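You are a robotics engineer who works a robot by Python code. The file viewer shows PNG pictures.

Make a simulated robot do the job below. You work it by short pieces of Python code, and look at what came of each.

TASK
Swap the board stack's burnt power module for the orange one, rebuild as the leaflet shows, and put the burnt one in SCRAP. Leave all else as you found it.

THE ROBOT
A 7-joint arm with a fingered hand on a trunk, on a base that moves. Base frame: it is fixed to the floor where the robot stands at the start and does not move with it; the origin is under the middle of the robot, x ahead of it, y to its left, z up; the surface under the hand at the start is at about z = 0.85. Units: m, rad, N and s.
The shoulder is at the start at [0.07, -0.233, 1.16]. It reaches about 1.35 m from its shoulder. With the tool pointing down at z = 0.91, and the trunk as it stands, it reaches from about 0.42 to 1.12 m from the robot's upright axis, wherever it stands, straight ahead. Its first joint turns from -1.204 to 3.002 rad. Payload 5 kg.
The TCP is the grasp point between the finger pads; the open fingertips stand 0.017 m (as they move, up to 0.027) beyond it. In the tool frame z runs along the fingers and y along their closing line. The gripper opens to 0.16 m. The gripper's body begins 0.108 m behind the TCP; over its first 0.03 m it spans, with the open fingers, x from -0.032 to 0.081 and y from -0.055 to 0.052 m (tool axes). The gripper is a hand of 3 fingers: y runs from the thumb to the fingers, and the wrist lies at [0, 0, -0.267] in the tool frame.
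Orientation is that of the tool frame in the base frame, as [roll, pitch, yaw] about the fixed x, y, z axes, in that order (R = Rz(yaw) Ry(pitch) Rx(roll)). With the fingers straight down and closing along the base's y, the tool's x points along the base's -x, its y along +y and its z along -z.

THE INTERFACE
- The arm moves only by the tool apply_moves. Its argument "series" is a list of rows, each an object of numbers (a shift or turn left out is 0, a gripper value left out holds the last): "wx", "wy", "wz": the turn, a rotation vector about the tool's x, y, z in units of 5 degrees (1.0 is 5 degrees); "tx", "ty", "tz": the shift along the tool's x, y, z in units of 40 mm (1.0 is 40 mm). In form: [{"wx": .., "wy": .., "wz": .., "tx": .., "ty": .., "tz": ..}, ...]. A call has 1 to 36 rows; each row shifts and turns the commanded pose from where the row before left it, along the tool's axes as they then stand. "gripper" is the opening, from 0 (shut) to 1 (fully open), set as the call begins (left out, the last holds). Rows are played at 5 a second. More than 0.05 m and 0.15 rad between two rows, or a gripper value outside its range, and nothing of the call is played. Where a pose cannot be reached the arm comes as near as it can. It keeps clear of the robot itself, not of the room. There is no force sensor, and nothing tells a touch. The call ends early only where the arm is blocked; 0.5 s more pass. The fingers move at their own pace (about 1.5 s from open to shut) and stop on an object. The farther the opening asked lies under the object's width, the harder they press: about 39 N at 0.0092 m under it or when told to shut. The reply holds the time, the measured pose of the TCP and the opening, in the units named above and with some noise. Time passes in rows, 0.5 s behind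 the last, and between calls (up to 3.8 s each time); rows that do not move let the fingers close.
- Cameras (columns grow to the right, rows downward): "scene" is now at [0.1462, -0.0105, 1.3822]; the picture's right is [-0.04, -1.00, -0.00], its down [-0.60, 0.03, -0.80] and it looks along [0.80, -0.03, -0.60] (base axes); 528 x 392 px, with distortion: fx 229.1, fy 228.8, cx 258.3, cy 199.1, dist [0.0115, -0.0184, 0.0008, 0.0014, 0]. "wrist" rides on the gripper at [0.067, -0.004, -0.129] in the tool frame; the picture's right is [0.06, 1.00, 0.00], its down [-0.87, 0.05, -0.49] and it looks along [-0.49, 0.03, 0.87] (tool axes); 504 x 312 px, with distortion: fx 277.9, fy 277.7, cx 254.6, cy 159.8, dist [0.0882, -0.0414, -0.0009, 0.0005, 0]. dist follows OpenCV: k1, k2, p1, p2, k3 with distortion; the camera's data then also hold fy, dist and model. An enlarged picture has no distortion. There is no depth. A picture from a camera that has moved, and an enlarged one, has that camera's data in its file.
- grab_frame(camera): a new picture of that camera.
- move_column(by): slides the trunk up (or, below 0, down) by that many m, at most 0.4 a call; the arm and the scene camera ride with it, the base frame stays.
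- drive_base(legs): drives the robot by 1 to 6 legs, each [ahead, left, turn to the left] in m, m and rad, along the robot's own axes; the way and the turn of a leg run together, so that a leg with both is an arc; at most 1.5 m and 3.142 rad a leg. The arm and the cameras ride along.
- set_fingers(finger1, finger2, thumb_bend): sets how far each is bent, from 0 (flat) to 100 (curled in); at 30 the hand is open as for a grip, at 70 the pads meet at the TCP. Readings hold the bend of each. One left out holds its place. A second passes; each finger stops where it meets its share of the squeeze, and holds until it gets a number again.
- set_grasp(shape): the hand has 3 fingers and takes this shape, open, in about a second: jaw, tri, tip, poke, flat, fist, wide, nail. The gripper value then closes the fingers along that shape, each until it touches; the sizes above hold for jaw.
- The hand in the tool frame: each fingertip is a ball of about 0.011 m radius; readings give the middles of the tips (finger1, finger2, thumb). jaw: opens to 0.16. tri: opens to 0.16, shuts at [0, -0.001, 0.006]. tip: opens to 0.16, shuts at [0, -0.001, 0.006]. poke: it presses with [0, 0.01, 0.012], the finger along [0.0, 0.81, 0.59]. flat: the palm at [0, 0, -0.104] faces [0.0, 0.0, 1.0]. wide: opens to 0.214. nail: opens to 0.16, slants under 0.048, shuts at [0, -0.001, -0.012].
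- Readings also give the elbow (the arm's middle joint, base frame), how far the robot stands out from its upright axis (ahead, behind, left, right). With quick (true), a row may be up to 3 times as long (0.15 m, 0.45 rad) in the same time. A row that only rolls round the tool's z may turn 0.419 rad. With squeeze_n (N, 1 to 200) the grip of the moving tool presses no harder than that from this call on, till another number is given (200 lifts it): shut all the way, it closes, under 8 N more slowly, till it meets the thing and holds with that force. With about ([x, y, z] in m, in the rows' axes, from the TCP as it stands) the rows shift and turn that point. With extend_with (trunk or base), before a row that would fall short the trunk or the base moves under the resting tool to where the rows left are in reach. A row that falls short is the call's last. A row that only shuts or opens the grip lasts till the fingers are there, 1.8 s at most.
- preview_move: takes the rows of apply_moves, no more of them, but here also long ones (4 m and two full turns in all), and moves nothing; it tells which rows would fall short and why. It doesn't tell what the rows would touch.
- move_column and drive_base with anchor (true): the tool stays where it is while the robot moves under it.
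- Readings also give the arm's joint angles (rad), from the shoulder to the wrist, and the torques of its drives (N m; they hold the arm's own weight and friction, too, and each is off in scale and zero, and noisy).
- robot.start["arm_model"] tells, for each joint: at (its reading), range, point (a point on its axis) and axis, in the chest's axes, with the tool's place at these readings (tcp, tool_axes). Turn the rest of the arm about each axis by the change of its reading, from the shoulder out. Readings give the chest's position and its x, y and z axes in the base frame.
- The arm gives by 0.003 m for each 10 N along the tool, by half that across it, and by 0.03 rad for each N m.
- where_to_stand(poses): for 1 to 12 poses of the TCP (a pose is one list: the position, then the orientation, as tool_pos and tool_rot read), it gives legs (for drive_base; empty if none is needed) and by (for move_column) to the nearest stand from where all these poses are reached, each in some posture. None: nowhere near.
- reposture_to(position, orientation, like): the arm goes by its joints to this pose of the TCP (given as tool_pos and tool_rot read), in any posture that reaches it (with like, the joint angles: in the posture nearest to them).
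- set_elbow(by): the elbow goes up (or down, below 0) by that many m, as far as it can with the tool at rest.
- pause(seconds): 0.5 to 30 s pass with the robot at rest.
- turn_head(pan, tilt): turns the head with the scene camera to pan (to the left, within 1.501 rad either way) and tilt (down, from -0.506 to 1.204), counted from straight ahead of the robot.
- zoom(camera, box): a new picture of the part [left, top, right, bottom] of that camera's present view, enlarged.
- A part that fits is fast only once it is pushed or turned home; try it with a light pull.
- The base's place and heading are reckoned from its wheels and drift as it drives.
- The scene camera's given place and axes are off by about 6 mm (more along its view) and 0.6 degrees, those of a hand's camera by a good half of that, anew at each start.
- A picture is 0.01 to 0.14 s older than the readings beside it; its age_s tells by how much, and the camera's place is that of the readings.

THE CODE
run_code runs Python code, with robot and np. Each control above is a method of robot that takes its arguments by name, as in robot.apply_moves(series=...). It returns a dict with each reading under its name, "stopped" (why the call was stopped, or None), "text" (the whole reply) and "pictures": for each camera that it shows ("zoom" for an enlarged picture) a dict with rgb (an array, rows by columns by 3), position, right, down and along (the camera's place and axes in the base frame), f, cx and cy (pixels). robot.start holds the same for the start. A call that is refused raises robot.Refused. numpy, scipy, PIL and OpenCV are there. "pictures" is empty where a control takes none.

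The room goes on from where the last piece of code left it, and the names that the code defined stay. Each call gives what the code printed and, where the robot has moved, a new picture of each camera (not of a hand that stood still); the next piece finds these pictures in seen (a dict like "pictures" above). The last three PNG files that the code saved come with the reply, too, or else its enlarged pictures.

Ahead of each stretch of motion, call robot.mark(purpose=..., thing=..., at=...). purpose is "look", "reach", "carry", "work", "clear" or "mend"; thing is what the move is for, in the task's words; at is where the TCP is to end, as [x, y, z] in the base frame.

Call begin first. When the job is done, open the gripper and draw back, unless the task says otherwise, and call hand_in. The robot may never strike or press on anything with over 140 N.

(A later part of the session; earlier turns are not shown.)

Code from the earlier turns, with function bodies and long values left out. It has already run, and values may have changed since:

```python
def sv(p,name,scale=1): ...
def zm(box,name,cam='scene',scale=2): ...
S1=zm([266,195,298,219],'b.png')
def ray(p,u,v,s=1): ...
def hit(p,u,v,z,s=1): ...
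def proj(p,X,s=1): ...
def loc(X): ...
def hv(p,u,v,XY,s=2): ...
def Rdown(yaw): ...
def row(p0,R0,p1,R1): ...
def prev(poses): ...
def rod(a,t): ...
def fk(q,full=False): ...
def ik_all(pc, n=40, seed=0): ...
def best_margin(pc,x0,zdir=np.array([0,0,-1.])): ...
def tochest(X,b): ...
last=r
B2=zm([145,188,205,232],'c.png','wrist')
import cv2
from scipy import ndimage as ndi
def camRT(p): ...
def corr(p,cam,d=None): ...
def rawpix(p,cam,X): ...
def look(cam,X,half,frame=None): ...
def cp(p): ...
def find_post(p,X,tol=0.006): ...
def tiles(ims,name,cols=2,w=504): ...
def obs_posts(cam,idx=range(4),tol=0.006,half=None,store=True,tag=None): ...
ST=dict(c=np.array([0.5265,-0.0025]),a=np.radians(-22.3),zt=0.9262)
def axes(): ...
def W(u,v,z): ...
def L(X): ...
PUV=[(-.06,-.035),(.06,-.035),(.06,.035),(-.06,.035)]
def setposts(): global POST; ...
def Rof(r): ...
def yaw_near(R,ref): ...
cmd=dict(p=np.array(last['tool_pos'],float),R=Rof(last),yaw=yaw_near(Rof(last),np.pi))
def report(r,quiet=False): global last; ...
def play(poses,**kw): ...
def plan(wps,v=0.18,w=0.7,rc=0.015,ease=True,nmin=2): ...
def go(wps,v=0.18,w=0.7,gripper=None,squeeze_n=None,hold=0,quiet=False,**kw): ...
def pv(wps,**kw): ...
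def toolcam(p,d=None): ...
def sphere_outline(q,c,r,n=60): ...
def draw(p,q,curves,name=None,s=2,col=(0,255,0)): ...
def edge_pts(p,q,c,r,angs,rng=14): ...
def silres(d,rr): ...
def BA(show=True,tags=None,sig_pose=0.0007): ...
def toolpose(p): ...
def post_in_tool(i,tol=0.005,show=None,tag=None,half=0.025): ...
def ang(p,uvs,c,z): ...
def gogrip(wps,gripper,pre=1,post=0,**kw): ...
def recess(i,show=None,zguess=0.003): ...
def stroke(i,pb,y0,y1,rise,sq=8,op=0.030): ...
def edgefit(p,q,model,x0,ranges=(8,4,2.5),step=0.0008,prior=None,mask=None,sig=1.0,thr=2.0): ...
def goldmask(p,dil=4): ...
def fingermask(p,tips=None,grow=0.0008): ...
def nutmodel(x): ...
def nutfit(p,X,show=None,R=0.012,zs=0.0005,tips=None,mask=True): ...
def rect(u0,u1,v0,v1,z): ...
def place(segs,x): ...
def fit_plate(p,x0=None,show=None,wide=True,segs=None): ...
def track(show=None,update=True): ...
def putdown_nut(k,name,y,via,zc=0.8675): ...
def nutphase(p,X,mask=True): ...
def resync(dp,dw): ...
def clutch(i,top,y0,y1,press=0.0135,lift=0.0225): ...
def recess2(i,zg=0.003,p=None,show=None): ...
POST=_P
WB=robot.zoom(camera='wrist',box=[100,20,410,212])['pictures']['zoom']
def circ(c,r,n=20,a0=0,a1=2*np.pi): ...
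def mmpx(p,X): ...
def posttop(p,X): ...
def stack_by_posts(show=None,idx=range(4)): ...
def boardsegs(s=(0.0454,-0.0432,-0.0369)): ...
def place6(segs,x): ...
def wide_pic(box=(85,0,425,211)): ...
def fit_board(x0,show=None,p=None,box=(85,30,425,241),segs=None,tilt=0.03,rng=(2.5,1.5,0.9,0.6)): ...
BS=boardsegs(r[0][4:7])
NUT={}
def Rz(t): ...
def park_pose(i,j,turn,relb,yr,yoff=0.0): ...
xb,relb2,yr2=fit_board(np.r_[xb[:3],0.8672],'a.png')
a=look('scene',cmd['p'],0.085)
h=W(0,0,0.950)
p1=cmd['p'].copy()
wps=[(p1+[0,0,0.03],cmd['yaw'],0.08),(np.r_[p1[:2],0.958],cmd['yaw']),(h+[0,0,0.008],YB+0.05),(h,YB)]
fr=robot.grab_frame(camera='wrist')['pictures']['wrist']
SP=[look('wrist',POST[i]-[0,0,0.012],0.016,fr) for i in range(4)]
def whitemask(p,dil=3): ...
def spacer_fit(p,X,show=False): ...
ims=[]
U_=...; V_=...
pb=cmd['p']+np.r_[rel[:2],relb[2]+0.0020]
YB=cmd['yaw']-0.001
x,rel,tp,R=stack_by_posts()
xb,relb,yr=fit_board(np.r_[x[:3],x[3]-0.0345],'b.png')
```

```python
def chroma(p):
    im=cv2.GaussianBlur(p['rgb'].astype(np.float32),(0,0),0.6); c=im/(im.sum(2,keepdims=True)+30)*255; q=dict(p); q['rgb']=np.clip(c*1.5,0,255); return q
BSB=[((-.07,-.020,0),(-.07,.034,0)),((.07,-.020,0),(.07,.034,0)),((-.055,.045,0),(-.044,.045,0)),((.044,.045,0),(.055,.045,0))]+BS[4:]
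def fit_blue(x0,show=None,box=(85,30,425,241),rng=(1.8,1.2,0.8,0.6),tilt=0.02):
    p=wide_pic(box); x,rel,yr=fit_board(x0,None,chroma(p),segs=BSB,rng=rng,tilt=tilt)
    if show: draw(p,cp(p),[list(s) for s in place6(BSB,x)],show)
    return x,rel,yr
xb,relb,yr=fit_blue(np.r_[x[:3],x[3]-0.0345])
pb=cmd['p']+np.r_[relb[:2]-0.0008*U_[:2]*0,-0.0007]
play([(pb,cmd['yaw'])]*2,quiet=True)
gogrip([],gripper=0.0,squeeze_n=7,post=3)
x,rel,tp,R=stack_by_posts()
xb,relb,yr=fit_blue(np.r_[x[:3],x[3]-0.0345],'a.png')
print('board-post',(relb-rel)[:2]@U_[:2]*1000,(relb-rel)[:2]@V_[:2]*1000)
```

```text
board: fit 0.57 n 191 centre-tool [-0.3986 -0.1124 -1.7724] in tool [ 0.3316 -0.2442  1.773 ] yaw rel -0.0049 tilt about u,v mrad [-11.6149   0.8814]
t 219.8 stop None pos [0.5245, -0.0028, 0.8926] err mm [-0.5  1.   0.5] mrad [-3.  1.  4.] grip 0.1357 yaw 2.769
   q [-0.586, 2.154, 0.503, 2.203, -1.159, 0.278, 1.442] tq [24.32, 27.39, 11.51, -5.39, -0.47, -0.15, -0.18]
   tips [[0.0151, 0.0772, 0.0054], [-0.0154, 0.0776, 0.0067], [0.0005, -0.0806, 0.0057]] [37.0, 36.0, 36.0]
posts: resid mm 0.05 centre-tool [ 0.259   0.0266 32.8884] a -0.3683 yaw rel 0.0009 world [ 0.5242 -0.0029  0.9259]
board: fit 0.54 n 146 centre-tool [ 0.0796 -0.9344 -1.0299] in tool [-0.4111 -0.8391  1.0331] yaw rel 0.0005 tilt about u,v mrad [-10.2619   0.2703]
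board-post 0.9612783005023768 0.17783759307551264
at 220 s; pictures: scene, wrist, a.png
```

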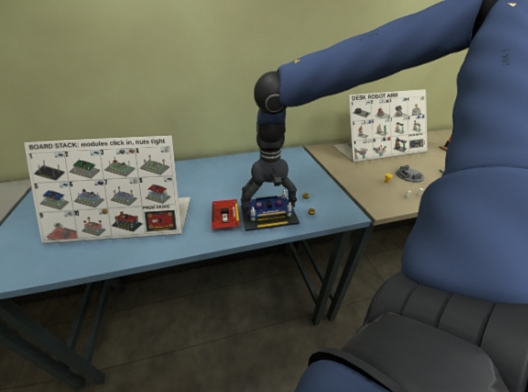

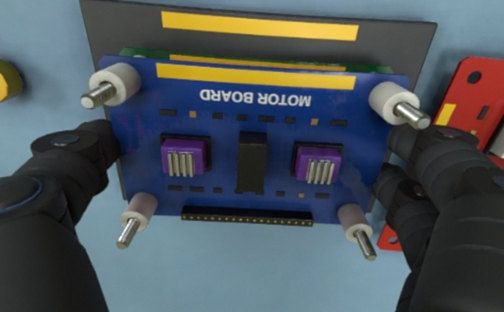

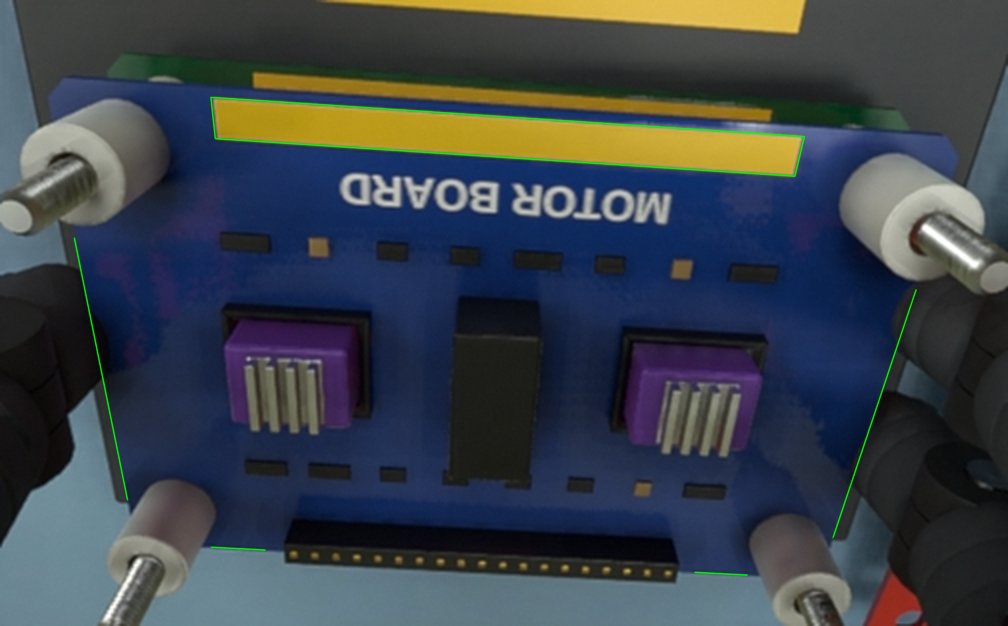

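```python
mid=(NUT[1]+NUT[2])/2
robot.mark(purpose='carry',thing='blue motor board with its spacers',at=[float(mid[0]),float(mid[1]),0.869])
pb=cmd['p']-0.0012*U_-0.0002*V_
go([(pb+[0,0,0.002],cmd['yaw'],0.008),(pb+[0,0,0.016],cmd['yaw'],0.02)])
x,rel,tp,R=stack_by_posts('b.png')
xb,relb,yr=fit_blue(np.r_[(tp+relb)[:2],x[2],tp[2]+relb[2]],'a.png')
print('board-post',(relb-rel)[:2]@U_[:2]*1000,(relb-rel)[:2]@V_[:2]*1000)
a=look('scene',W(0,0,0.9),0.085); sv(a,'c.png',2)
```

```text
t 221.5 stop None pos [0.5255, -0.0022, 0.9102] err mm [0.2 0.4 2.1] mrad [-3.  1.  4.] grip 0.1357 yaw 2.769
   q [-0.56, 2.157, 0.508, 2.203, -1.173, 0.304, 1.44] tq [24.46, 28.48, 11.7, -6.44, -0.27, -0.02, -0.24]
   tips [[0.0158, 0.0762, 0.0064], [-0.0154, 0.0776, 0.0067], [-0.0003, -0.0806, 0.0049]] [37.0, 37.0, 36.0]
posts: resid mm 0.11 centre-tool [ 0.4385 -0.9648 17.3014] a -0.3691 yaw rel -0.0003 world [ 0.5252 -0.0033  0.9263]
board: fit 0.56 n 147 centre-tool [ 0.0486 -1.1663 -1.2228] in tool [-0.4651 -1.0703  1.2232] yaw rel 0.0024 tilt about u,v mrad [-24.2482   6.4014]
board-post 0.32813941811060454 -0.291461255700318
at 221 s; pictures: scene, wrist, b.png, a.png, c.png
```

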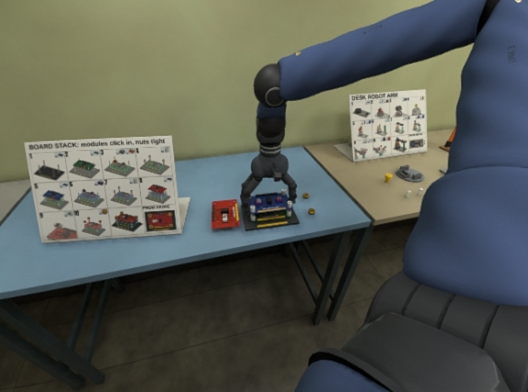

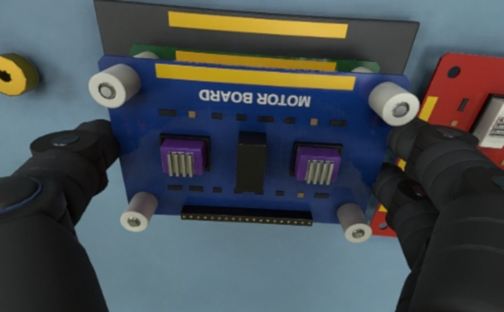

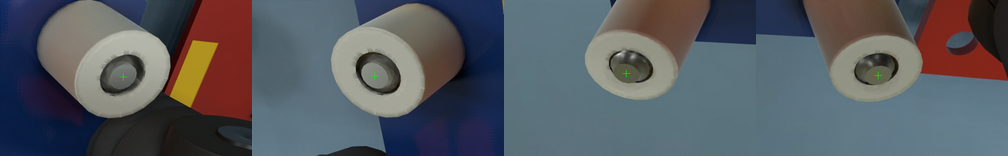

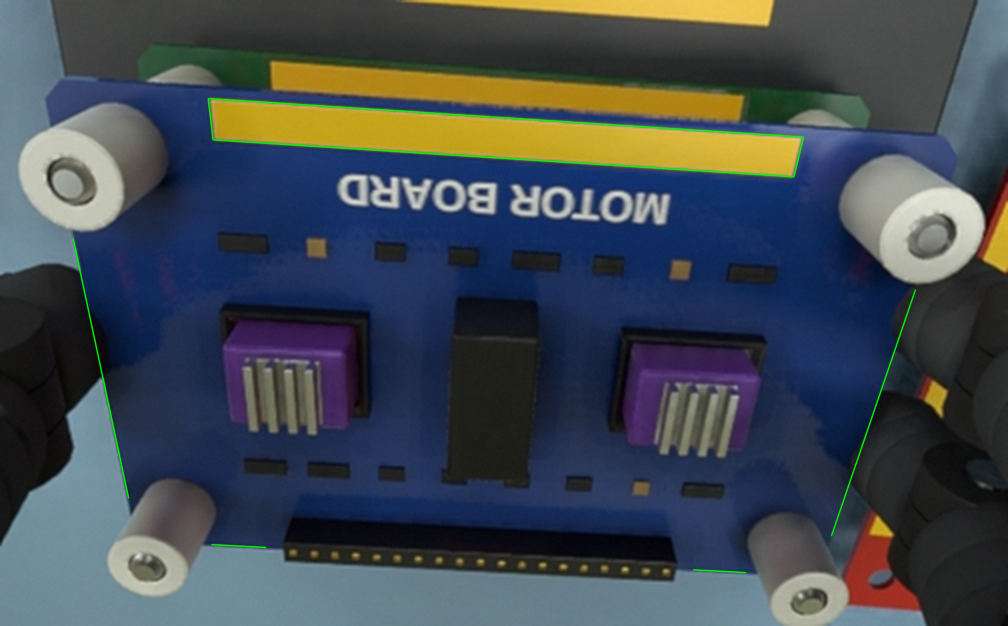

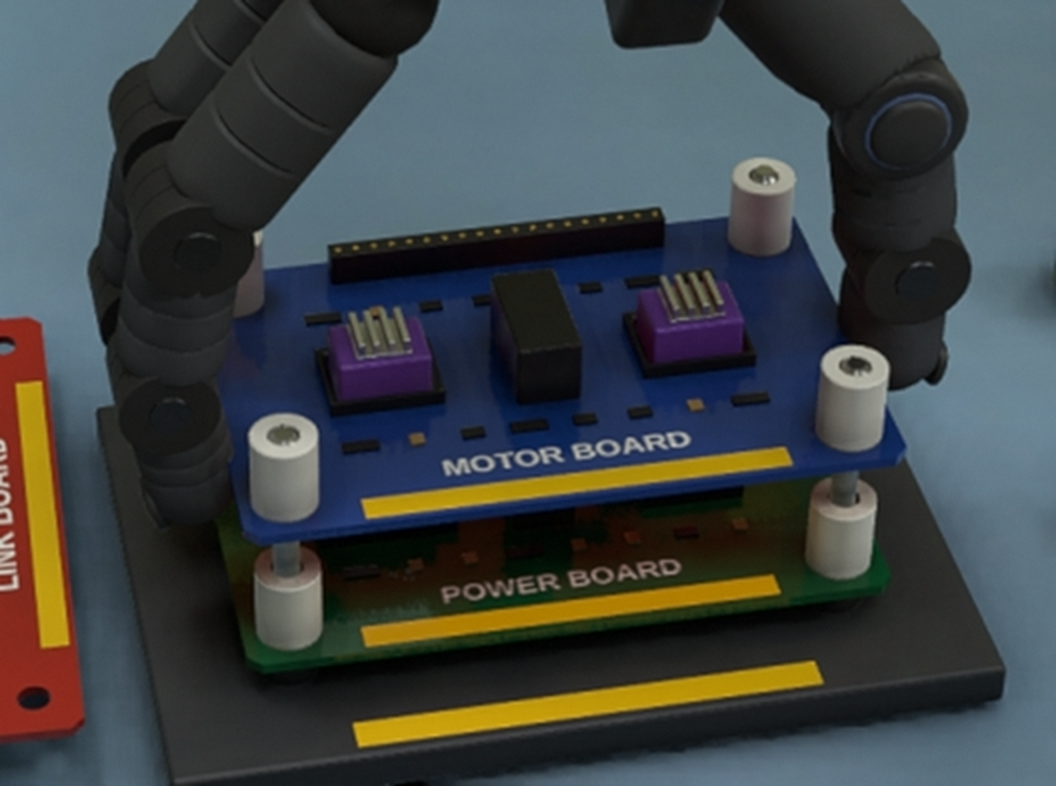

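```python
p1=cmd['p'].copy()
go([(p1+[0,0,0.024]-0.0002*U_+0.0002*V_,cmd['yaw'],0.02)],quiet=True)
BLUE0=wide_pic((70,30,440,260)); BLUEOFF=(cmd['p'].copy(),cmd['yaw'])
pk,y,ab=park_pose(1,2,np.pi/2,relb,0.0,0.003); print(pk,y,ab); pk=pk+[0,0,-0.001]
p1=cmd['p'].copy()
wps=[(np.r_[p1[:2],0.958],cmd['yaw'],0.05),(np.r_[pk[:2],0.955],y),(pk+[0,0,0.015],y,0.07),(pk+[0,0,0.004],y,0.02)]
pv(wps,w=0.65,v=0.08); go(wps,w=0.65,v=0.08)
tp=np.array(last['tool_pos'])
xb,relb2,yr2=fit_blue(np.r_[(tp+Rz(y-YB)@relb)[:2],ab,tp[2]+relb[2]],'a.png')
print('board centre',xb[[0,1,3]],'wanted',(NUT[1]+NUT[2])/2,ab,xb[2])
a=look('scene',cmd['p'],0.085); sv(a,'c.png',2)
```

```text
[ 0.4901 -0.1574  0.8684] 4.207130574967628 1.0685379213778354
23 every row is in reach
t 228.3 stop None pos [0.4913, -0.1583, 0.8713] err mm [ 1.2 -0.9 -0.1] mrad [-0. -0.  4.] grip 0.1357 yaw 4.207
   q [-0.241, 2.037, 0.035, 2.124, -1.138, 0.258, -0.321] tq [18.05, 39.74, 12.18, -5.05, -0.14, -0.13, -0.25]
   tips [[0.0158, 0.0762, 0.0064], [-0.0154, 0.0776, 0.0067], [-0.0003, -0.0806, 0.0049]] [37.0, 37.0, 36.0]
board: fit 0.23 n 147 centre-tool [-2.2347 -0.568   5.1272] in tool [ 1.5833  1.6929 -5.1217] yaw rel 0.0005 tilt about u,v mrad [-90.0746   5.2515]
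board centre [ 0.4874 -0.157   0.8777] wanted [ 0.4918 -0.1564  0.8652] 1.0685379213778354 1.0718207382056253
at 228 s; pictures: scene, wrist, a.png, c.png
```

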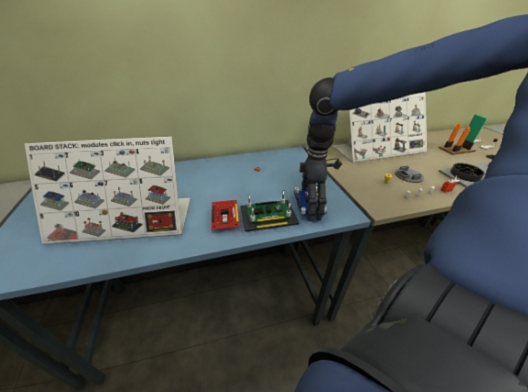

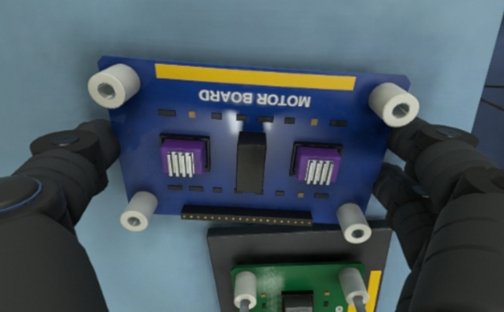

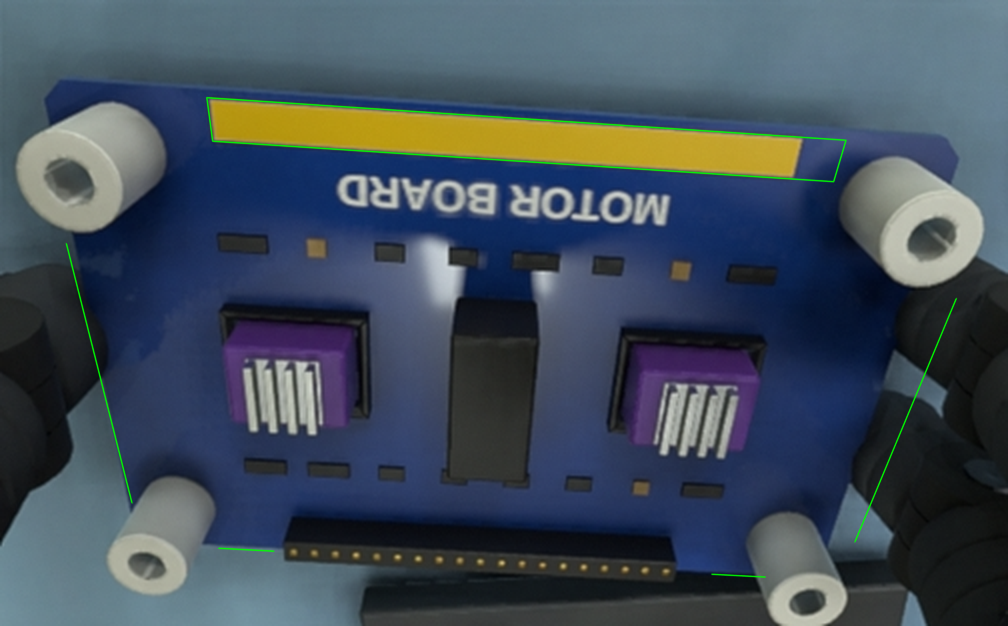

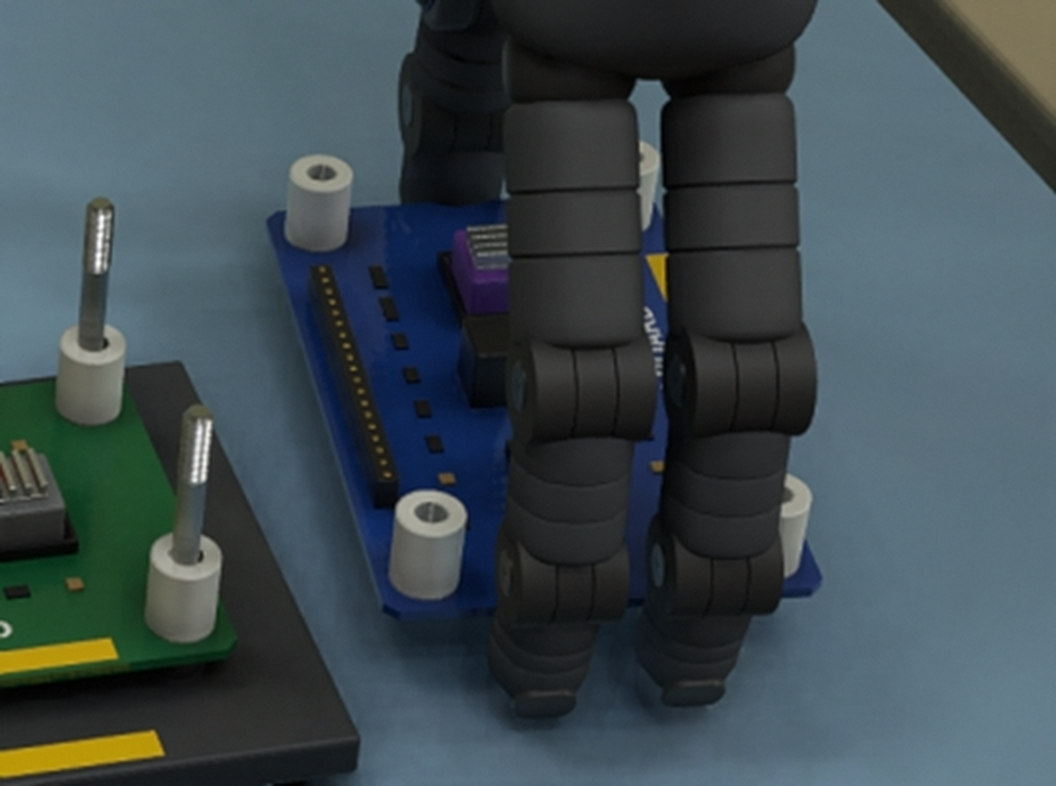

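```python
def blobs(p,q,Xs,rad):
    im=p['rgb'].astype(np.float32); g=cv2.GaussianBlur(im[...,0]+im[...,1]-2*im[...,2],(0,0),0.7); out=[]
    for X in Xs:
        c=proj(q,X); ok=True
        for it,rr in enumerate((rad,0.75*rad,0.75*rad)):
            x0,y0=int(round(c[0])),int(round(c[1])); k=int(np.ceil(rr))
            if x0-k<0 or y0-k<0 or x0+k+1>g.shape[1] or y0+k+1>g.shape[0]: ok=False; break
            yy,xx=np.mgrid[y0-k:y0+k+1,x0-k:x0+k+1]; w=g[y0-k:y0+k+1,x0-k:x0+k+1]*(np.hypot(xx-c[0],yy-c[1])<=rr)
            if w.max()<25: ok=False; break
            w=np.clip(w-0.4*w.max(),0,None); c=np.array([(w*xx).sum(),(w*yy).sum()])/w.sum()
        out.append(c if ok else [np.nan,np.nan])
    return np.array(out)
xr,_,_=fit_board(np.r_[0.5258,-0.0021,-0.366,0.9124],None,WB,tilt=0.002)
q=cp(WB); PIN0=np.array([[u*0.004,0.0381,0.0078] for u in range(-9,10)])
uv=blobs(WB,q,place6(PIN0,xr),1.8*mmpx(WB,W(0,.038,.92)))
Ub=np.array([np.sin(xr[2]),-np.cos(xr[2])]); Vb=np.array([np.cos(xr[2]),np.sin(xr[2])])
Pp=np.array([hit(q,*k,xr[3]+0.0078)[:2]-xr[:2] for k in uv]); print(np.polyfit(np.arange(-9,10),Pp@Ub,1)*1000,np.polyfit(np.arange(-9,10),Pp@Vb,1)*1000)
PIN=np.array([[np.polyval(np.polyfit(np.arange(-9,10),Pp@Ub,1),k)-np.mean(Pp@Ub),np.mean(Pp@Vb),0.0078] for k in range(-9,10)])
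def inhand(rel0,yr0=0.0,show=None,p=None,tilt0=(0,0),quiet=False,rng=(2.0,1.2,0.8,0.6)):
    """board pose from stripe and pins; rel0 = guess of its top's centre from the TCP in tool axes"""
    p=p or wide_pic((70,30,440,260)); q=cp(p); tp,R=toolpose(p); ty=np.arctan2(R[1,0],R[0,0]); X=tp+R@np.array(rel0)
    x=np.r_[X[:2],ty-np.pi+yr0,X[2],tilt0]; mm=mmpx(p,X); z0=X[2]
    for it in range(2):
        uv=blobs(p,q,place6(PIN,x),1.7*mmpx(p,place6(PIN,x)[9])); ok=~np.isnan(uv[:,0])
        pr=lambda y:np.r_[(np.array([proj(q,P) for P in place6(PIN,y)])-uv)[ok].ravel()*1.3,(y[4:6]-tilt0)/0.03,(y[3]-z0)/0.002]
        x,res,n=edgefit(p,q,lambda y:place6(BS[4:],y),x,ranges=[k*mm for k in (rng if it==0 else rng[-2:])],step=0.0008,sig=0.7,prior=pr)
    pe=np.abs(np.array([proj(q,P) for P in place6(PIN,x)])-uv)[ok].mean()
    rel=np.r_[x[:2],x[3]]-tp; yr=(x[2]-ty+np.pi/2)%np.pi-np.pi/2
    if not quiet: print('board: fit %.2f n %d pins %d %.2f'%(res,n,ok.sum(),pe),'centre-tool',rel*1000,'in tool',R.T@rel*1000,'yaw rel %.4f'%yr,'tilt u,v mrad',x[4:6]*1000)
    if show: draw(p,q,[list(s) for s in place6(BS+[c for uvv in PUV for c in circ(np.r_[uvv,0],0.0036,12)],x)]+[[P] for P in place6(PIN,x)[::3]],show)
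    return x,rel,yr,R.T@rel,p
def spacers_on(x,p0,show=None):
    fr=robot.grab_frame(camera='wrist')['pictures']['wrist'] if p0 is None else None; ims=[]; out=[]
    Ub=np.array([np.sin(x[2]),-np.cos(x[2])]); Vb=np.array([np.cos(x[2]),np.sin(x[2])])
    for uvv in PUV:
        P=place6([np.r_[uvv,0.0177]],x)[0]; p=p0 or look('wrist',P,0.014,fr); c,n,im=spacer_fit(p,P); ims.append(im); out.append([(c-P[:2])@Ub*1000,(c-P[:2])@Vb*1000])
    if show: tiles(ims,show,cols=4,w=252)
    print('spacer - hole (u,v) mm',np.round(out,2).tolist()); return np.array(out)
xx,_,_,rt,_=inhand([-0.0004,-0.001,0.0012],p=BLUE0); spacers_on(xx,BLUE0)
xb,relb,yr,rt,_=inhand(rt,show='a.png'); so=spacers_on(xb,None,'b.png')
print('board centre',xb[[0,1,3]],'wanted',(NUT[1]+NUT[2])/2,ab,xb[2])
```

```text
board: fit 0.22 n 255 centre-tool [  0.2243  -0.9798 -47.5084] in tool [-0.4678 -0.8287 47.5096] yaw rel -0.0093 tilt about u,v mrad [-0.3934 -0.2462]
[ 4.0107 -0.0518] [-0.001  38.4772]
board: fit 0.20 n 238 pins 19 0.05 centre-tool [ 0.1426 -1.2705 -1.2948] in tool [-0.5897 -1.1317  1.2971] yaw rel 0.0012 tilt u,v mrad [-13.3953   3.6252]
spacer - hole (u,v) mm [[0.25, -0.2], [-0.46, -0.47], [-0.21, -0.57], [-0.05, -0.44]]
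board: fit 0.20 n 238 pins 19 0.06 centre-tool [ 1.3039  0.0275 -1.3333] in tool [-0.6524 -1.1323  1.3308] yaw rel 0.0010 tilt u,v mrad [-21.7485   6.3677]
spacer - hole (u,v) mm [[-0.63, 0.06], [-0.31, -0.33], [-0.65, -0.87], [-0.41, 0.05]]
board centre [ 0.491  -0.1564  0.8713] wanted [ 0.4918 -0.1564  0.8652] 1.0685379213778354 -5.210870453937763
at 228 s; pictures: a.png, b.png
```

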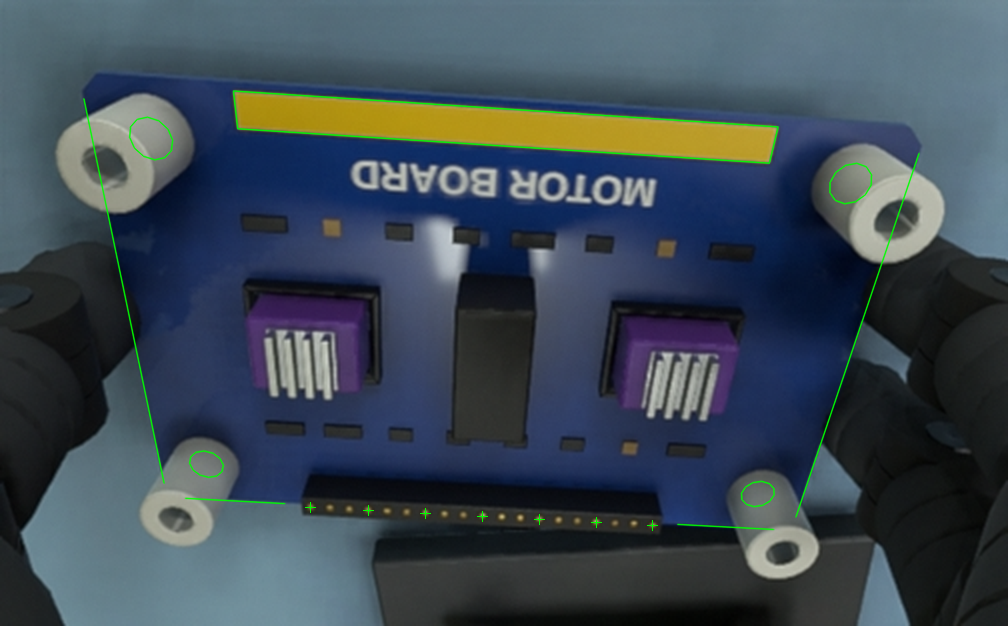

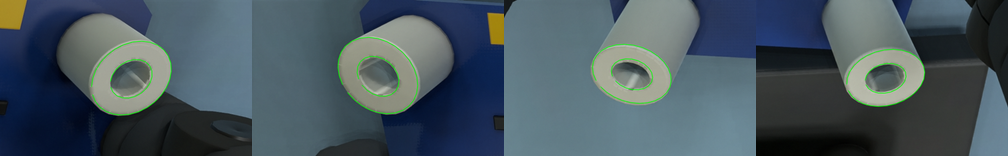

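```python
pn=wide_pic((70,30,440,260)); spacers_on(xb,pn)
go([(cmd['p']+[0,0,-0.0040],cmd['yaw'])],v=0.008)
xb,relb,yr,rt,pn=inhand(rt); spacers_on(xb,pn)
```

```text
spacer - hole (u,v) mm [[-0.51, 0.07], [-0.46, -0.19], [-0.41, -0.7], [-0.17, -0.01]]
t 229.2 stop None pos [0.4912, -0.1598, 0.8694] err mm [ 1.1 -2.4  2. ] mrad [-0. -0.  4.] grip 0.1357 yaw 4.207
   q [-0.244, 2.035, 0.033, 2.122, -1.136, 0.253, -0.323] tq [17.51, 39.85, 12.71, -5.6, -0.1, -0.01, -0.26]
   tips [[0.0158, 0.0762, 0.0064], [-0.0154, 0.0776, 0.0067], [-0.0003, -0.0806, 0.0049]] [37.0, 37.0, 36.0]
board: fit 0.20 n 238 pins 19 0.06 centre-tool [ 1.2963  0.0213 -1.3303] in tool [-0.6466 -1.1277  1.3269] yaw rel 0.0009 tilt u,v mrad [-22.229    6.8913]
spacer - hole (u,v) mm [[-0.49, 0.09], [-0.41, -0.2], [-0.4, -0.7], [-0.21, -0.01]]
at 229 s; pictures: scene, wrist, 520_zoom.png, 522_zoom.png
```

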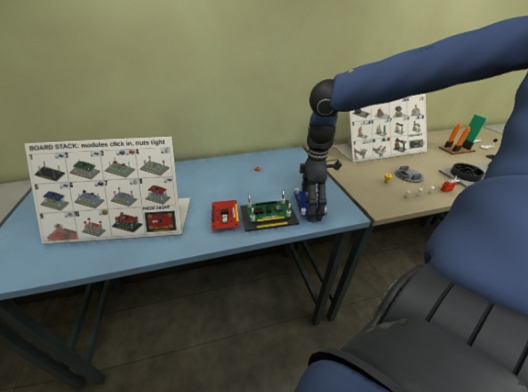

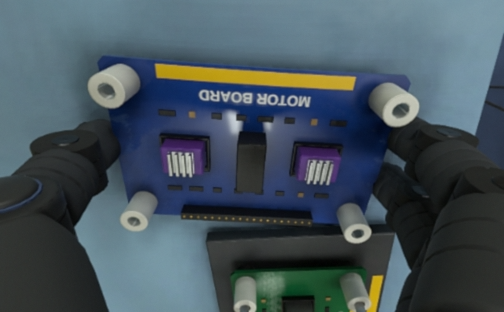

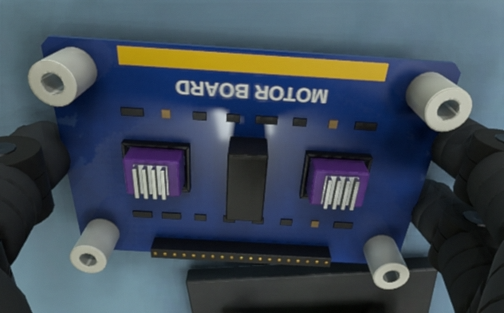

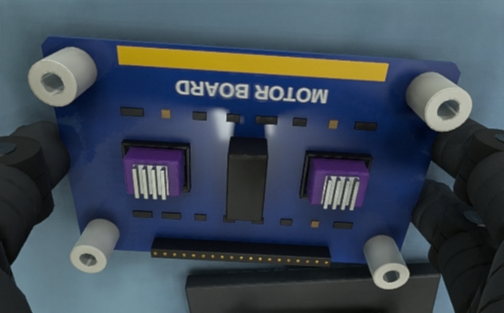

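```python
go([(cmd['p']+[0,0,-0.0015],cmd['yaw'])],v=0.008)
xb,relb,yr,rt,pn=inhand(rt); spacers_on(xb,pn)
if rt[2]<1.2e-3 or abs(xb[4])<0.015:
    robot.mark(purpose='clear',thing='blue motor board',at=[float(x) for x in cmd['p']+[0,0,0.09]])
    gogrip([],gripper=1.0)
    xb,relb,yr,rt,pn=inhand(rt,show='a.png'); spacers_on(xb,pn); BLUEPARK=(cmd['p'].copy(),cmd['yaw'],xb.copy(),rt.copy())
a=look('scene',W(0,0,0.88),0.06); sv(a,'c.png',2); GB0=a
```

```text
t 229.8 stop None pos [0.491, -0.1589, 0.8673] err mm [ 0.9 -1.5  1.4] mrad [-1. -1.  4.] grip 0.1356 yaw 4.207
   q [-0.246, 2.033, 0.031, 2.124, -1.134, 0.25, -0.323] tq [16.25, 39.32, 12.16, -4.85, -0.07, -0.12, -0.15]
   tips [[0.0158, 0.0762, 0.0064], [-0.0154, 0.0776, 0.0067], [-0.0003, -0.0806, 0.0049]] [37.0, 37.0, 36.0]
board: fit 0.21 n 238 pins 19 0.06 centre-tool [ 1.2993 -0.0043 -0.8575] in tool [-0.6222 -1.1407  0.8575] yaw rel 0.0017 tilt u,v mrad [-1.2459  0.3258]
spacer - hole (u,v) mm [[-0.34, 0.29], [-0.4, -0.19], [-0.36, -0.56], [0.23, -0.23]]
t 231.0 stop None pos [0.4909, -0.1588, 0.8669] err mm [ 0.8 -1.4  1. ] mrad [-0. -0.  4.] grip 0.1599 yaw 4.207
   q [-0.248, 2.033, 0.033, 2.122, -1.134, 0.25, -0.323] tq [16.86, 40.1, 12.2, -5.31, -0.19, -0.12, -0.22]
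   tips [[0.0152, 0.0908, 0.0069], [-0.015, 0.0912, 0.0072], [0.0003, -0.0921, 0.005]] [30.0, 30.0, 30.0]
board: fit 0.21 n 238 pins 19 0.05 centre-tool [ 1.3281 -0.1233 -0.5452] in tool [-0.5309 -1.2245  0.5433] yaw rel 0.0008 tilt u,v mrad [ 1.4055 -0.8397]
spacer - hole (u,v) mm [[-0.56, 0.16], [-0.35, -0.11], [-0.39, -0.7], [-0.24, 0.18]]
at 231 s; pictures: scene, wrist, a.png, c.png
```

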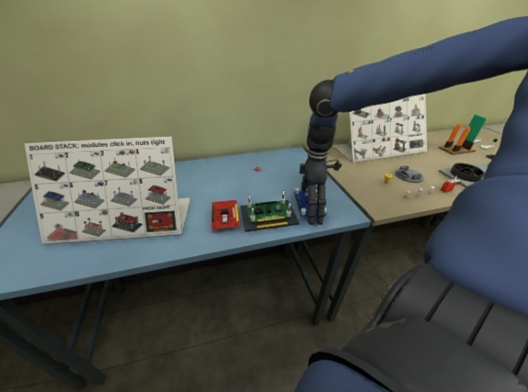

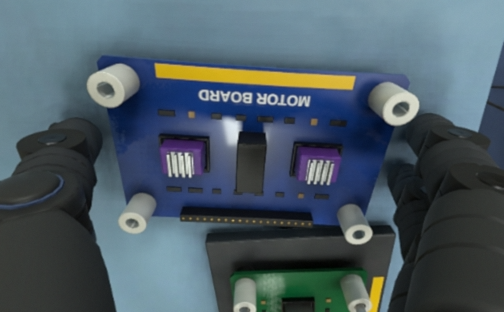

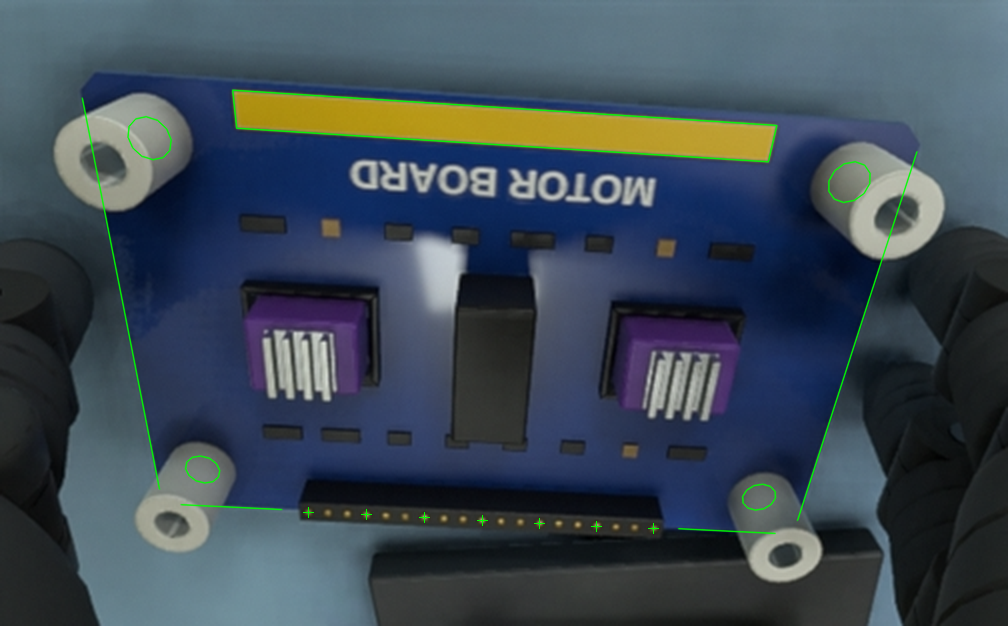

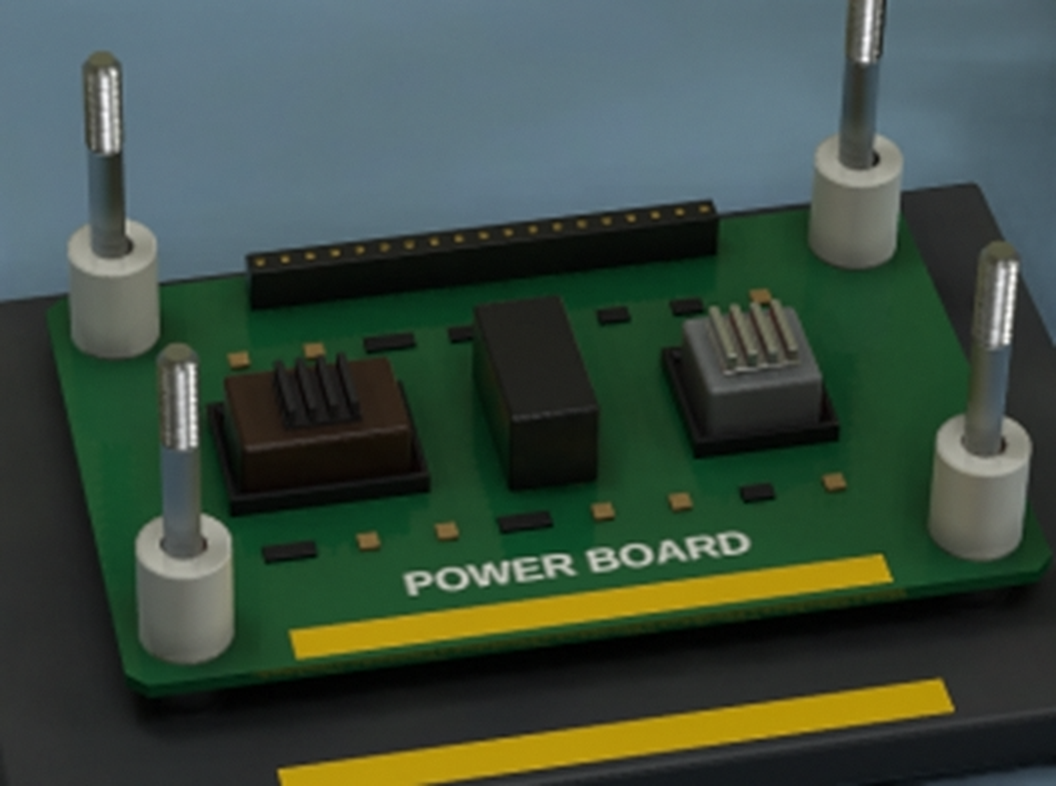

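```python
q=cp(GB0); ZG=0.8724
print('block',[L(hit(q,u,v,ZG,2))*1000 for u,v in [(510,490),(598,480)]])
X=hit(q,232,517,ZG,2); print('socket',L(X)*1000,L(hit(q,431,490,ZG,2))*1000,L(hv(q,231,498,X))*1000,L(hit(q,207,405,ZG+0.003,2))*1000)
for z in (0.010,0.011,0.012): print(z,[np.round(L(hit(q,u,v,ZG+z,2))*1000,1) for u,v in [(243,444),(413,424),(393,357),(223,376)]])
q=corr(S1,'scene')
Xo=[hit(q,u,v,0.8502,2) for u,v in [(405,385),(507,487),(617,448)]]; print(np.linalg.norm(Xo[0]-Xo[1]),np.linalg.norm(Xo[2]-Xo[1]),hv(q,507,428,Xo[1])[2]-0.8502)
B2['cam']='wrist'; q=cp(B2)
Xo=[hit(q,u,v,0.8502,2) for u,v in [(389,203),(538,168),(632,348)]]; h=hv(q,517,228,Xo[1]); print(Xo,np.linalg.norm(Xo[0]-Xo[1]),np.linalg.norm(Xo[2]-Xo[1]),h[2]-0.8502)
To=np.array([hit(q,u,v,h[2],2) for u,v in [(364,267),(517,228),(611,409),(463,444)]]); print(To.mean(0),[np.linalg.norm(To[i]-To[(i+1)%4]) for i in range(4)],np.arctan2(*(To[2]-To[1])[1::-1]))
def dbox(P,lo,hi): return np.linalg.norm(np.maximum(0,np.maximum(lo-P,P-hi)),axis=-1)
def dcyl(P,c,r,h): dr=np.maximum(0,np.linalg.norm(P[:,:2]-c,axis=1)-r); return np.hypot(dr,np.maximum(0,P[:,2]-h))
def digit(x,y,sgn,z):
    pts=[(0,0,10.5),(13.5,13,11.5),(30,43,12.5)] if sgn>0 else [(0,0,12),(15,18,13),(30,45,14)]
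    out=[]
    for a,b in zip(pts[:-1],pts[1:]):
        for t in np.linspace(0,1,8): out.append([x,sgn*(y+a[0]+(b[0]-a[0])*t),z+a[1]+(b[1]-a[1])*t,a[2]+(b[2]-a[2])*t])
    return np.array(out)
def clear(th,s,ys,z=11.5,mu=-33.5):
    e=np.array([np.cos(th),np.sin(th)]); n=np.array([e[1],-e[0]]); res=[]
    for x,y,sg in zip((15,-15,0),ys,(1,1,-1)):
        D=digit(x,y,sg,z+(sg<0)*1.0); P=np.c_[np.array([mu,0])+(D[:,:1]+s)*n+D[:,1:2]*e,D[:,2]]
        ob=[min((dcyl(P,np.array([-60,v]),3,54.5)-D[:,3]).min() for v in (35,-35)),min((dcyl(P,np.array([-60,v]),7.5,18)-D[:,3]).min() for v in (35,-35)),(dbox(P,np.array([-6.5,-13,0]),np.array([6.5,13,14]))-D[:,3]).min(),(dbox(P,np.array([-38,36.5,0]),np.array([38,40.5,7.6]))-D[:,3]).min()]
        res.append(ob)
    return np.array(res)
def contact(th,s,mu=-33.5,hl=13,hw=9):
    e=np.array([np.cos(th),np.sin(th)]); n=np.array([e[1],-e[0]]); ys=[];us=[]
    for x,sg,r in ((15,1,8.3),(-15,1,8.3),(0,-1,9.7)):
        for y in np.arange(32,0,-0.1):
            c=(x+s)*n+sg*y*e
            if dbox(c,np.array([-hl,-hw]),np.array([hl,hw]))<r: break
        ys.append(y); us.append(c[0])
    return ys,us
for dl in (0,5,8,10,13,16,20):
    for s in (-2,0,2,4):
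        th=np.radians(90-dl); ys,us=contact(th,s); c=clear(th,s,ys); o=clear(th,s,(24,24,25))
        print(dl,s,'y',np.round(ys,1),'u',np.round(us,1),'closed min(post,spacer,block,header)',np.round(c.min(0),1),'open',np.round(o.min(0),1))
```

```text
block [array([ -5.6059, -12.9631, 872.4   ]), array([  8.0366, -13.2738, 872.4   ])]
socket [-48.128  -10.9707 872.4   ] [-17.3837 -10.6808 872.4   ] [-48.2254 -10.9547 876.2331] [-47.9674  11.8724 875.4   ]
0.01 [array([-45.5,  -6.1, 882.4]), array([-19.4,  -6.5, 882.4]), array([-19.2,   9.5, 882.4]), array([-45.7,  10. , 882.4])]
0.011 [array([-45.6,  -7.3, 883.4]), array([-19.6,  -7.6, 883.4]), array([-19.5,   8.4, 883.4]), array([-45.9,   8.9, 883.4])]
0.012 [array([-45.8,  -8.4, 884.4]), array([-19.9,  -8.7, 884.4]), array([-19.7,   7.2, 884.4]), array([-46.1,   7.7, 884.4])]
0.024792393399060583 0.017241325830292416 0.009909143664920128
[array([ 0.8001, -0.1477,  0.8502]), array([ 0.7932, -0.1318,  0.8502]), array([ 0.8167, -0.1214,  0.8502])] 0.01735900441451537 0.025717765457632106 0.01021314810207885
[ 0.8086 -0.1345  0.8604] [np.float64(0.017661393820914938), np.float64(0.02550765239031859), np.float64(0.01741340341813813), np.float64(0.025301667107485413)] 0.40701027353490077
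0 -2 y [17.3 16.2 18.7] u [ 13. -17.  -2.] closed min(post,spacer,block,header) [-5.3 -4.9  4.1  5.1] open [-4.8 -8.4  7.3  0.7]
0 0 y [17.  17.  18.7] u [ 15. -15.  -0.] closed min(post,spacer,block,header) [-3.3 -4.   2.1  5.2] open [-2.8 -6.5  5.8  0.7]
0 2 y [16.2 17.3 18.7] u [ 17. -13.   2.] closed min(post,spacer,block,header) [-1.3 -2.7 -0.   5.7] open [-0.8 -4.6  4.4  0.7]
0 4 y [14.7 17.3 18.7] u [ 19. -11.   4.] closed min(post,spacer,block,header) [ 0.7 -1.1 -2.3  6.3] open [ 1.2 -2.7  3.1  0.7]
5 -2 y [18.3 15.4 18.9] u [ 14.5 -15.6  -3.6] closed min(post,spacer,block,header) [-2.3 -3.7  2.6  5.2] open [-1.7 -6.   4.9  1.4]
5 0 y [17.9 16.  18.7] u [ 16.5 -13.5  -1.6] closed min(post,spacer,block,header) [-0.2 -2.3  0.6  5.6] open [ 0.3 -4.   3.3  1.6]
5 2 y [16.8 16.2 18.5] u [ 18.4 -11.5   0.4] closed min(post,spacer,block,header) [ 1.8 -0.7 -1.6  6.2] open [ 2.3 -2.1  1.8  1.6]
5 4 y [14.8 16.4 18.4] u [20.2 -9.5  2.4] closed min(post,spacer,block,header) [ 3.8  1.1 -3.7  5.6] open [ 4.3 -0.1  0.5  0.8]
8 -2 y [18.9 14.8 19.1] u [ 15.5 -14.8  -4.6] closed min(post,spacer,block,header) [-0.5 -2.7  1.6  5.4] open [ 0.1 -4.4  3.5  2. ]
8 0 y [18.3 15.3 18.8] u [ 17.4 -12.7  -2.6] closed min(post,spacer,block,header) [ 1.5 -1.1 -0.4  5.9] open [ 2.1 -2.4  1.9  1.3]
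8 2 y [17.  15.6 18.6] u [ 19.2 -10.7  -0.6] closed min(post,spacer,block,header) [ 3.5  0.6 -2.6  5.9] open [ 4.1 -0.4  0.3  0.6]
8 4 y [14.5 15.9 18.3] u [20.8 -8.7  1.4] closed min(post,spacer,block,header) [ 5.5  2.4 -4.7  5.4] open [ 6.1  1.6 -1.   0.1]
10 -2 y [19.2 14.4 19.3] u [ 16.1 -14.2  -5.3] closed min(post,spacer,block,header) [ 0.5 -2.   1.   5.6] open [ 1.2 -3.3  2.6  1.5]
10 0 y [18.5 14.9 18.9] u [ 18.  -12.2  -3.3] closed min(post,spacer,block,header) [ 2.6 -0.4 -1.1  6.2] open [ 3.2 -1.3  0.9  0.6]
10 2 y [17.  15.2 18.6] u [ 19.7 -10.2  -1.3] closed min(post,spacer,block,header) [ 4.6  1.4 -3.2  5.7] open [ 5.2  0.7 -0.7  0. ]
10 4 y [14.  15.6 18.2] u [21.1 -8.1  0.8] closed min(post,spacer,block,header) [ 6.6  3.2 -5.3  5.3] open [ 7.2  2.7 -2.1 -0.2]
13 -2 y [19.6 13.8 19.6] u [ 17.1 -13.5  -6.4] closed min(post,spacer,block,header) [-0.5 -1.  -0.1  5.9] open [-0.1 -1.7  1.1  0.3]
13 0 y [18.7 14.2 19.1] u [ 18.8 -11.4  -4.3] closed min(post,spacer,block,header) [ 1.5  0.8 -2.1  5.9] open [ 1.9 -0.  -0.6 -0.4]
13 2 y [17.  14.7 18.7] u [20.4 -9.4 -2.3] closed min(post,spacer,block,header) [ 3.5  2.6 -4.3  5.5] open [ 3.9  1.7 -2.2 -0.6]
13 4 y [12.3 15.2 18.2] u [21.3 -7.3 -0.2] closed min(post,spacer,block,header) [ 5.4  4.5 -5.8  5.2] open [ 5.9  3.5 -3.7 -0.5]
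16 -2 y [19.9 13.1 20. ] u [ 18.  -12.7  -7.4] closed min(post,spacer,block,header) [-2.6 -0.5 -1.1  6.2] open [-2.3 -3.1 -0.3 -0.8]
16 0 y [18.8 13.6 19.4] u [ 19.6 -10.7  -5.3] closed min(post,spacer,block,header) [-0.6  1.1 -3.2  5.7] open [-0.3 -1.5 -2.1 -1.1]
16 2 y [16.7 14.2 18.8] u [20.9 -8.6 -3.3] closed min(post,spacer,block,header) [ 1.3  2.8 -5.2  5.4] open [ 1.7  0.2 -3.8 -1. ]
16 4 y [11.  14.8 18.3] u [21.3 -6.5 -1.2] closed min(post,spacer,block,header) [ 3.3  4.6 -6.   5.3] open [ 3.7  1.9 -5.2 -0.6]
20 -2 y [20.2 12.2 20.6] u [ 19.1 -11.8  -8.9] closed min(post,spacer,block,header) [-5.5 -2.1 -2.7  5.9] open [-5.2 -4.7 -2.2 -1.7]
20 0 y [18.7 12.9 19.9] u [20.5 -9.7 -6.8] closed min(post,spacer,block,header) [-3.6 -0.5 -4.7  5.6] open [-3.2 -3.3 -4.  -1.6]
20 2 y [15.5 13.6 19.1] u [21.3 -7.6 -4.7] closed min(post,spacer,block,header) [-1.6  1.1 -6.2  5.5] open [-1.2 -1.8 -5.8 -1.2]
20 4 y [10.  14.4 18.4] u [21.3 -5.4 -2.5] closed min(post,spacer,block,header) [ 0.4  2.9 -6.2  5.4] open [ 0.8 -0.2 -7.3 -0.7]
at 231 s; pictures: none, as the robot has not moved
```

```python
DLT=np.radians(22); YM=ST['a']+1.5*np.pi+DLT
MT=np.array([-0.0078,0.0,0.0])      # module centre in tool axes
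tm=W(-0.0308,0,0)-Rdown(YM)@MT
robot.mark(purpose='reach',thing='burnt power module',at=[float(tm[0]),float(tm[1]),0.890])
p1=cmd['p'].copy()
go([(p1+[0,0,0.03],cmd['yaw'],0.06),(np.r_[p1[:2],0.955],cmd['yaw'])],v=0.12,quiet=True)
report(robot.set_fingers(finger2=64.7,thumb_bend=64.2),True)
h=np.r_[tm[:2],0.948]
wps=[(np.r_[(p1[:2]+h[:2])/2,0.962],(cmd['yaw']+YM)/2),(h+[0,0,0.006],YM),(h,YM)]
pv(wps); go(wps,v=0.15)
x,rel,tp,R=stack_by_posts('b.png')
MW=look('wrist',W(-0.0335,0,0.883),0.022); sv(MW,'a.png',2)
MS=look('scene',cmd['p']+[0,0,0.0],0.09); sv(MS,'c.png',2)
```

```text
7 every row is in reach
t 236.1 stop None pos [0.5356, 0.018, 0.947] err mm [-1.1 -0.1 -1. ] mrad [-1. -3.  4.] grip 0.1285 yaw 4.729
   q [-0.443, 2.327, 0.36, 2.194, -0.997, 0.405, -0.464] tq [23.59, 27.48, 10.29, -7.63, -0.11, 0.0, -0.22]
   tips [[0.0152, 0.0902, 0.007], [-0.0158, 0.0418, 0.0144], [-0.0002, -0.0523, 0.0139]] [30.0, 52.0, 64.0]
posts: resid mm 0.02 centre-tool [-10.7079 -21.3892 -21.8728] a -0.3702 yaw rel 1.1819 world [ 0.5254 -0.0043  0.927 ]
at 236 s; pictures: scene, wrist, b.png, a.png, c.png
```

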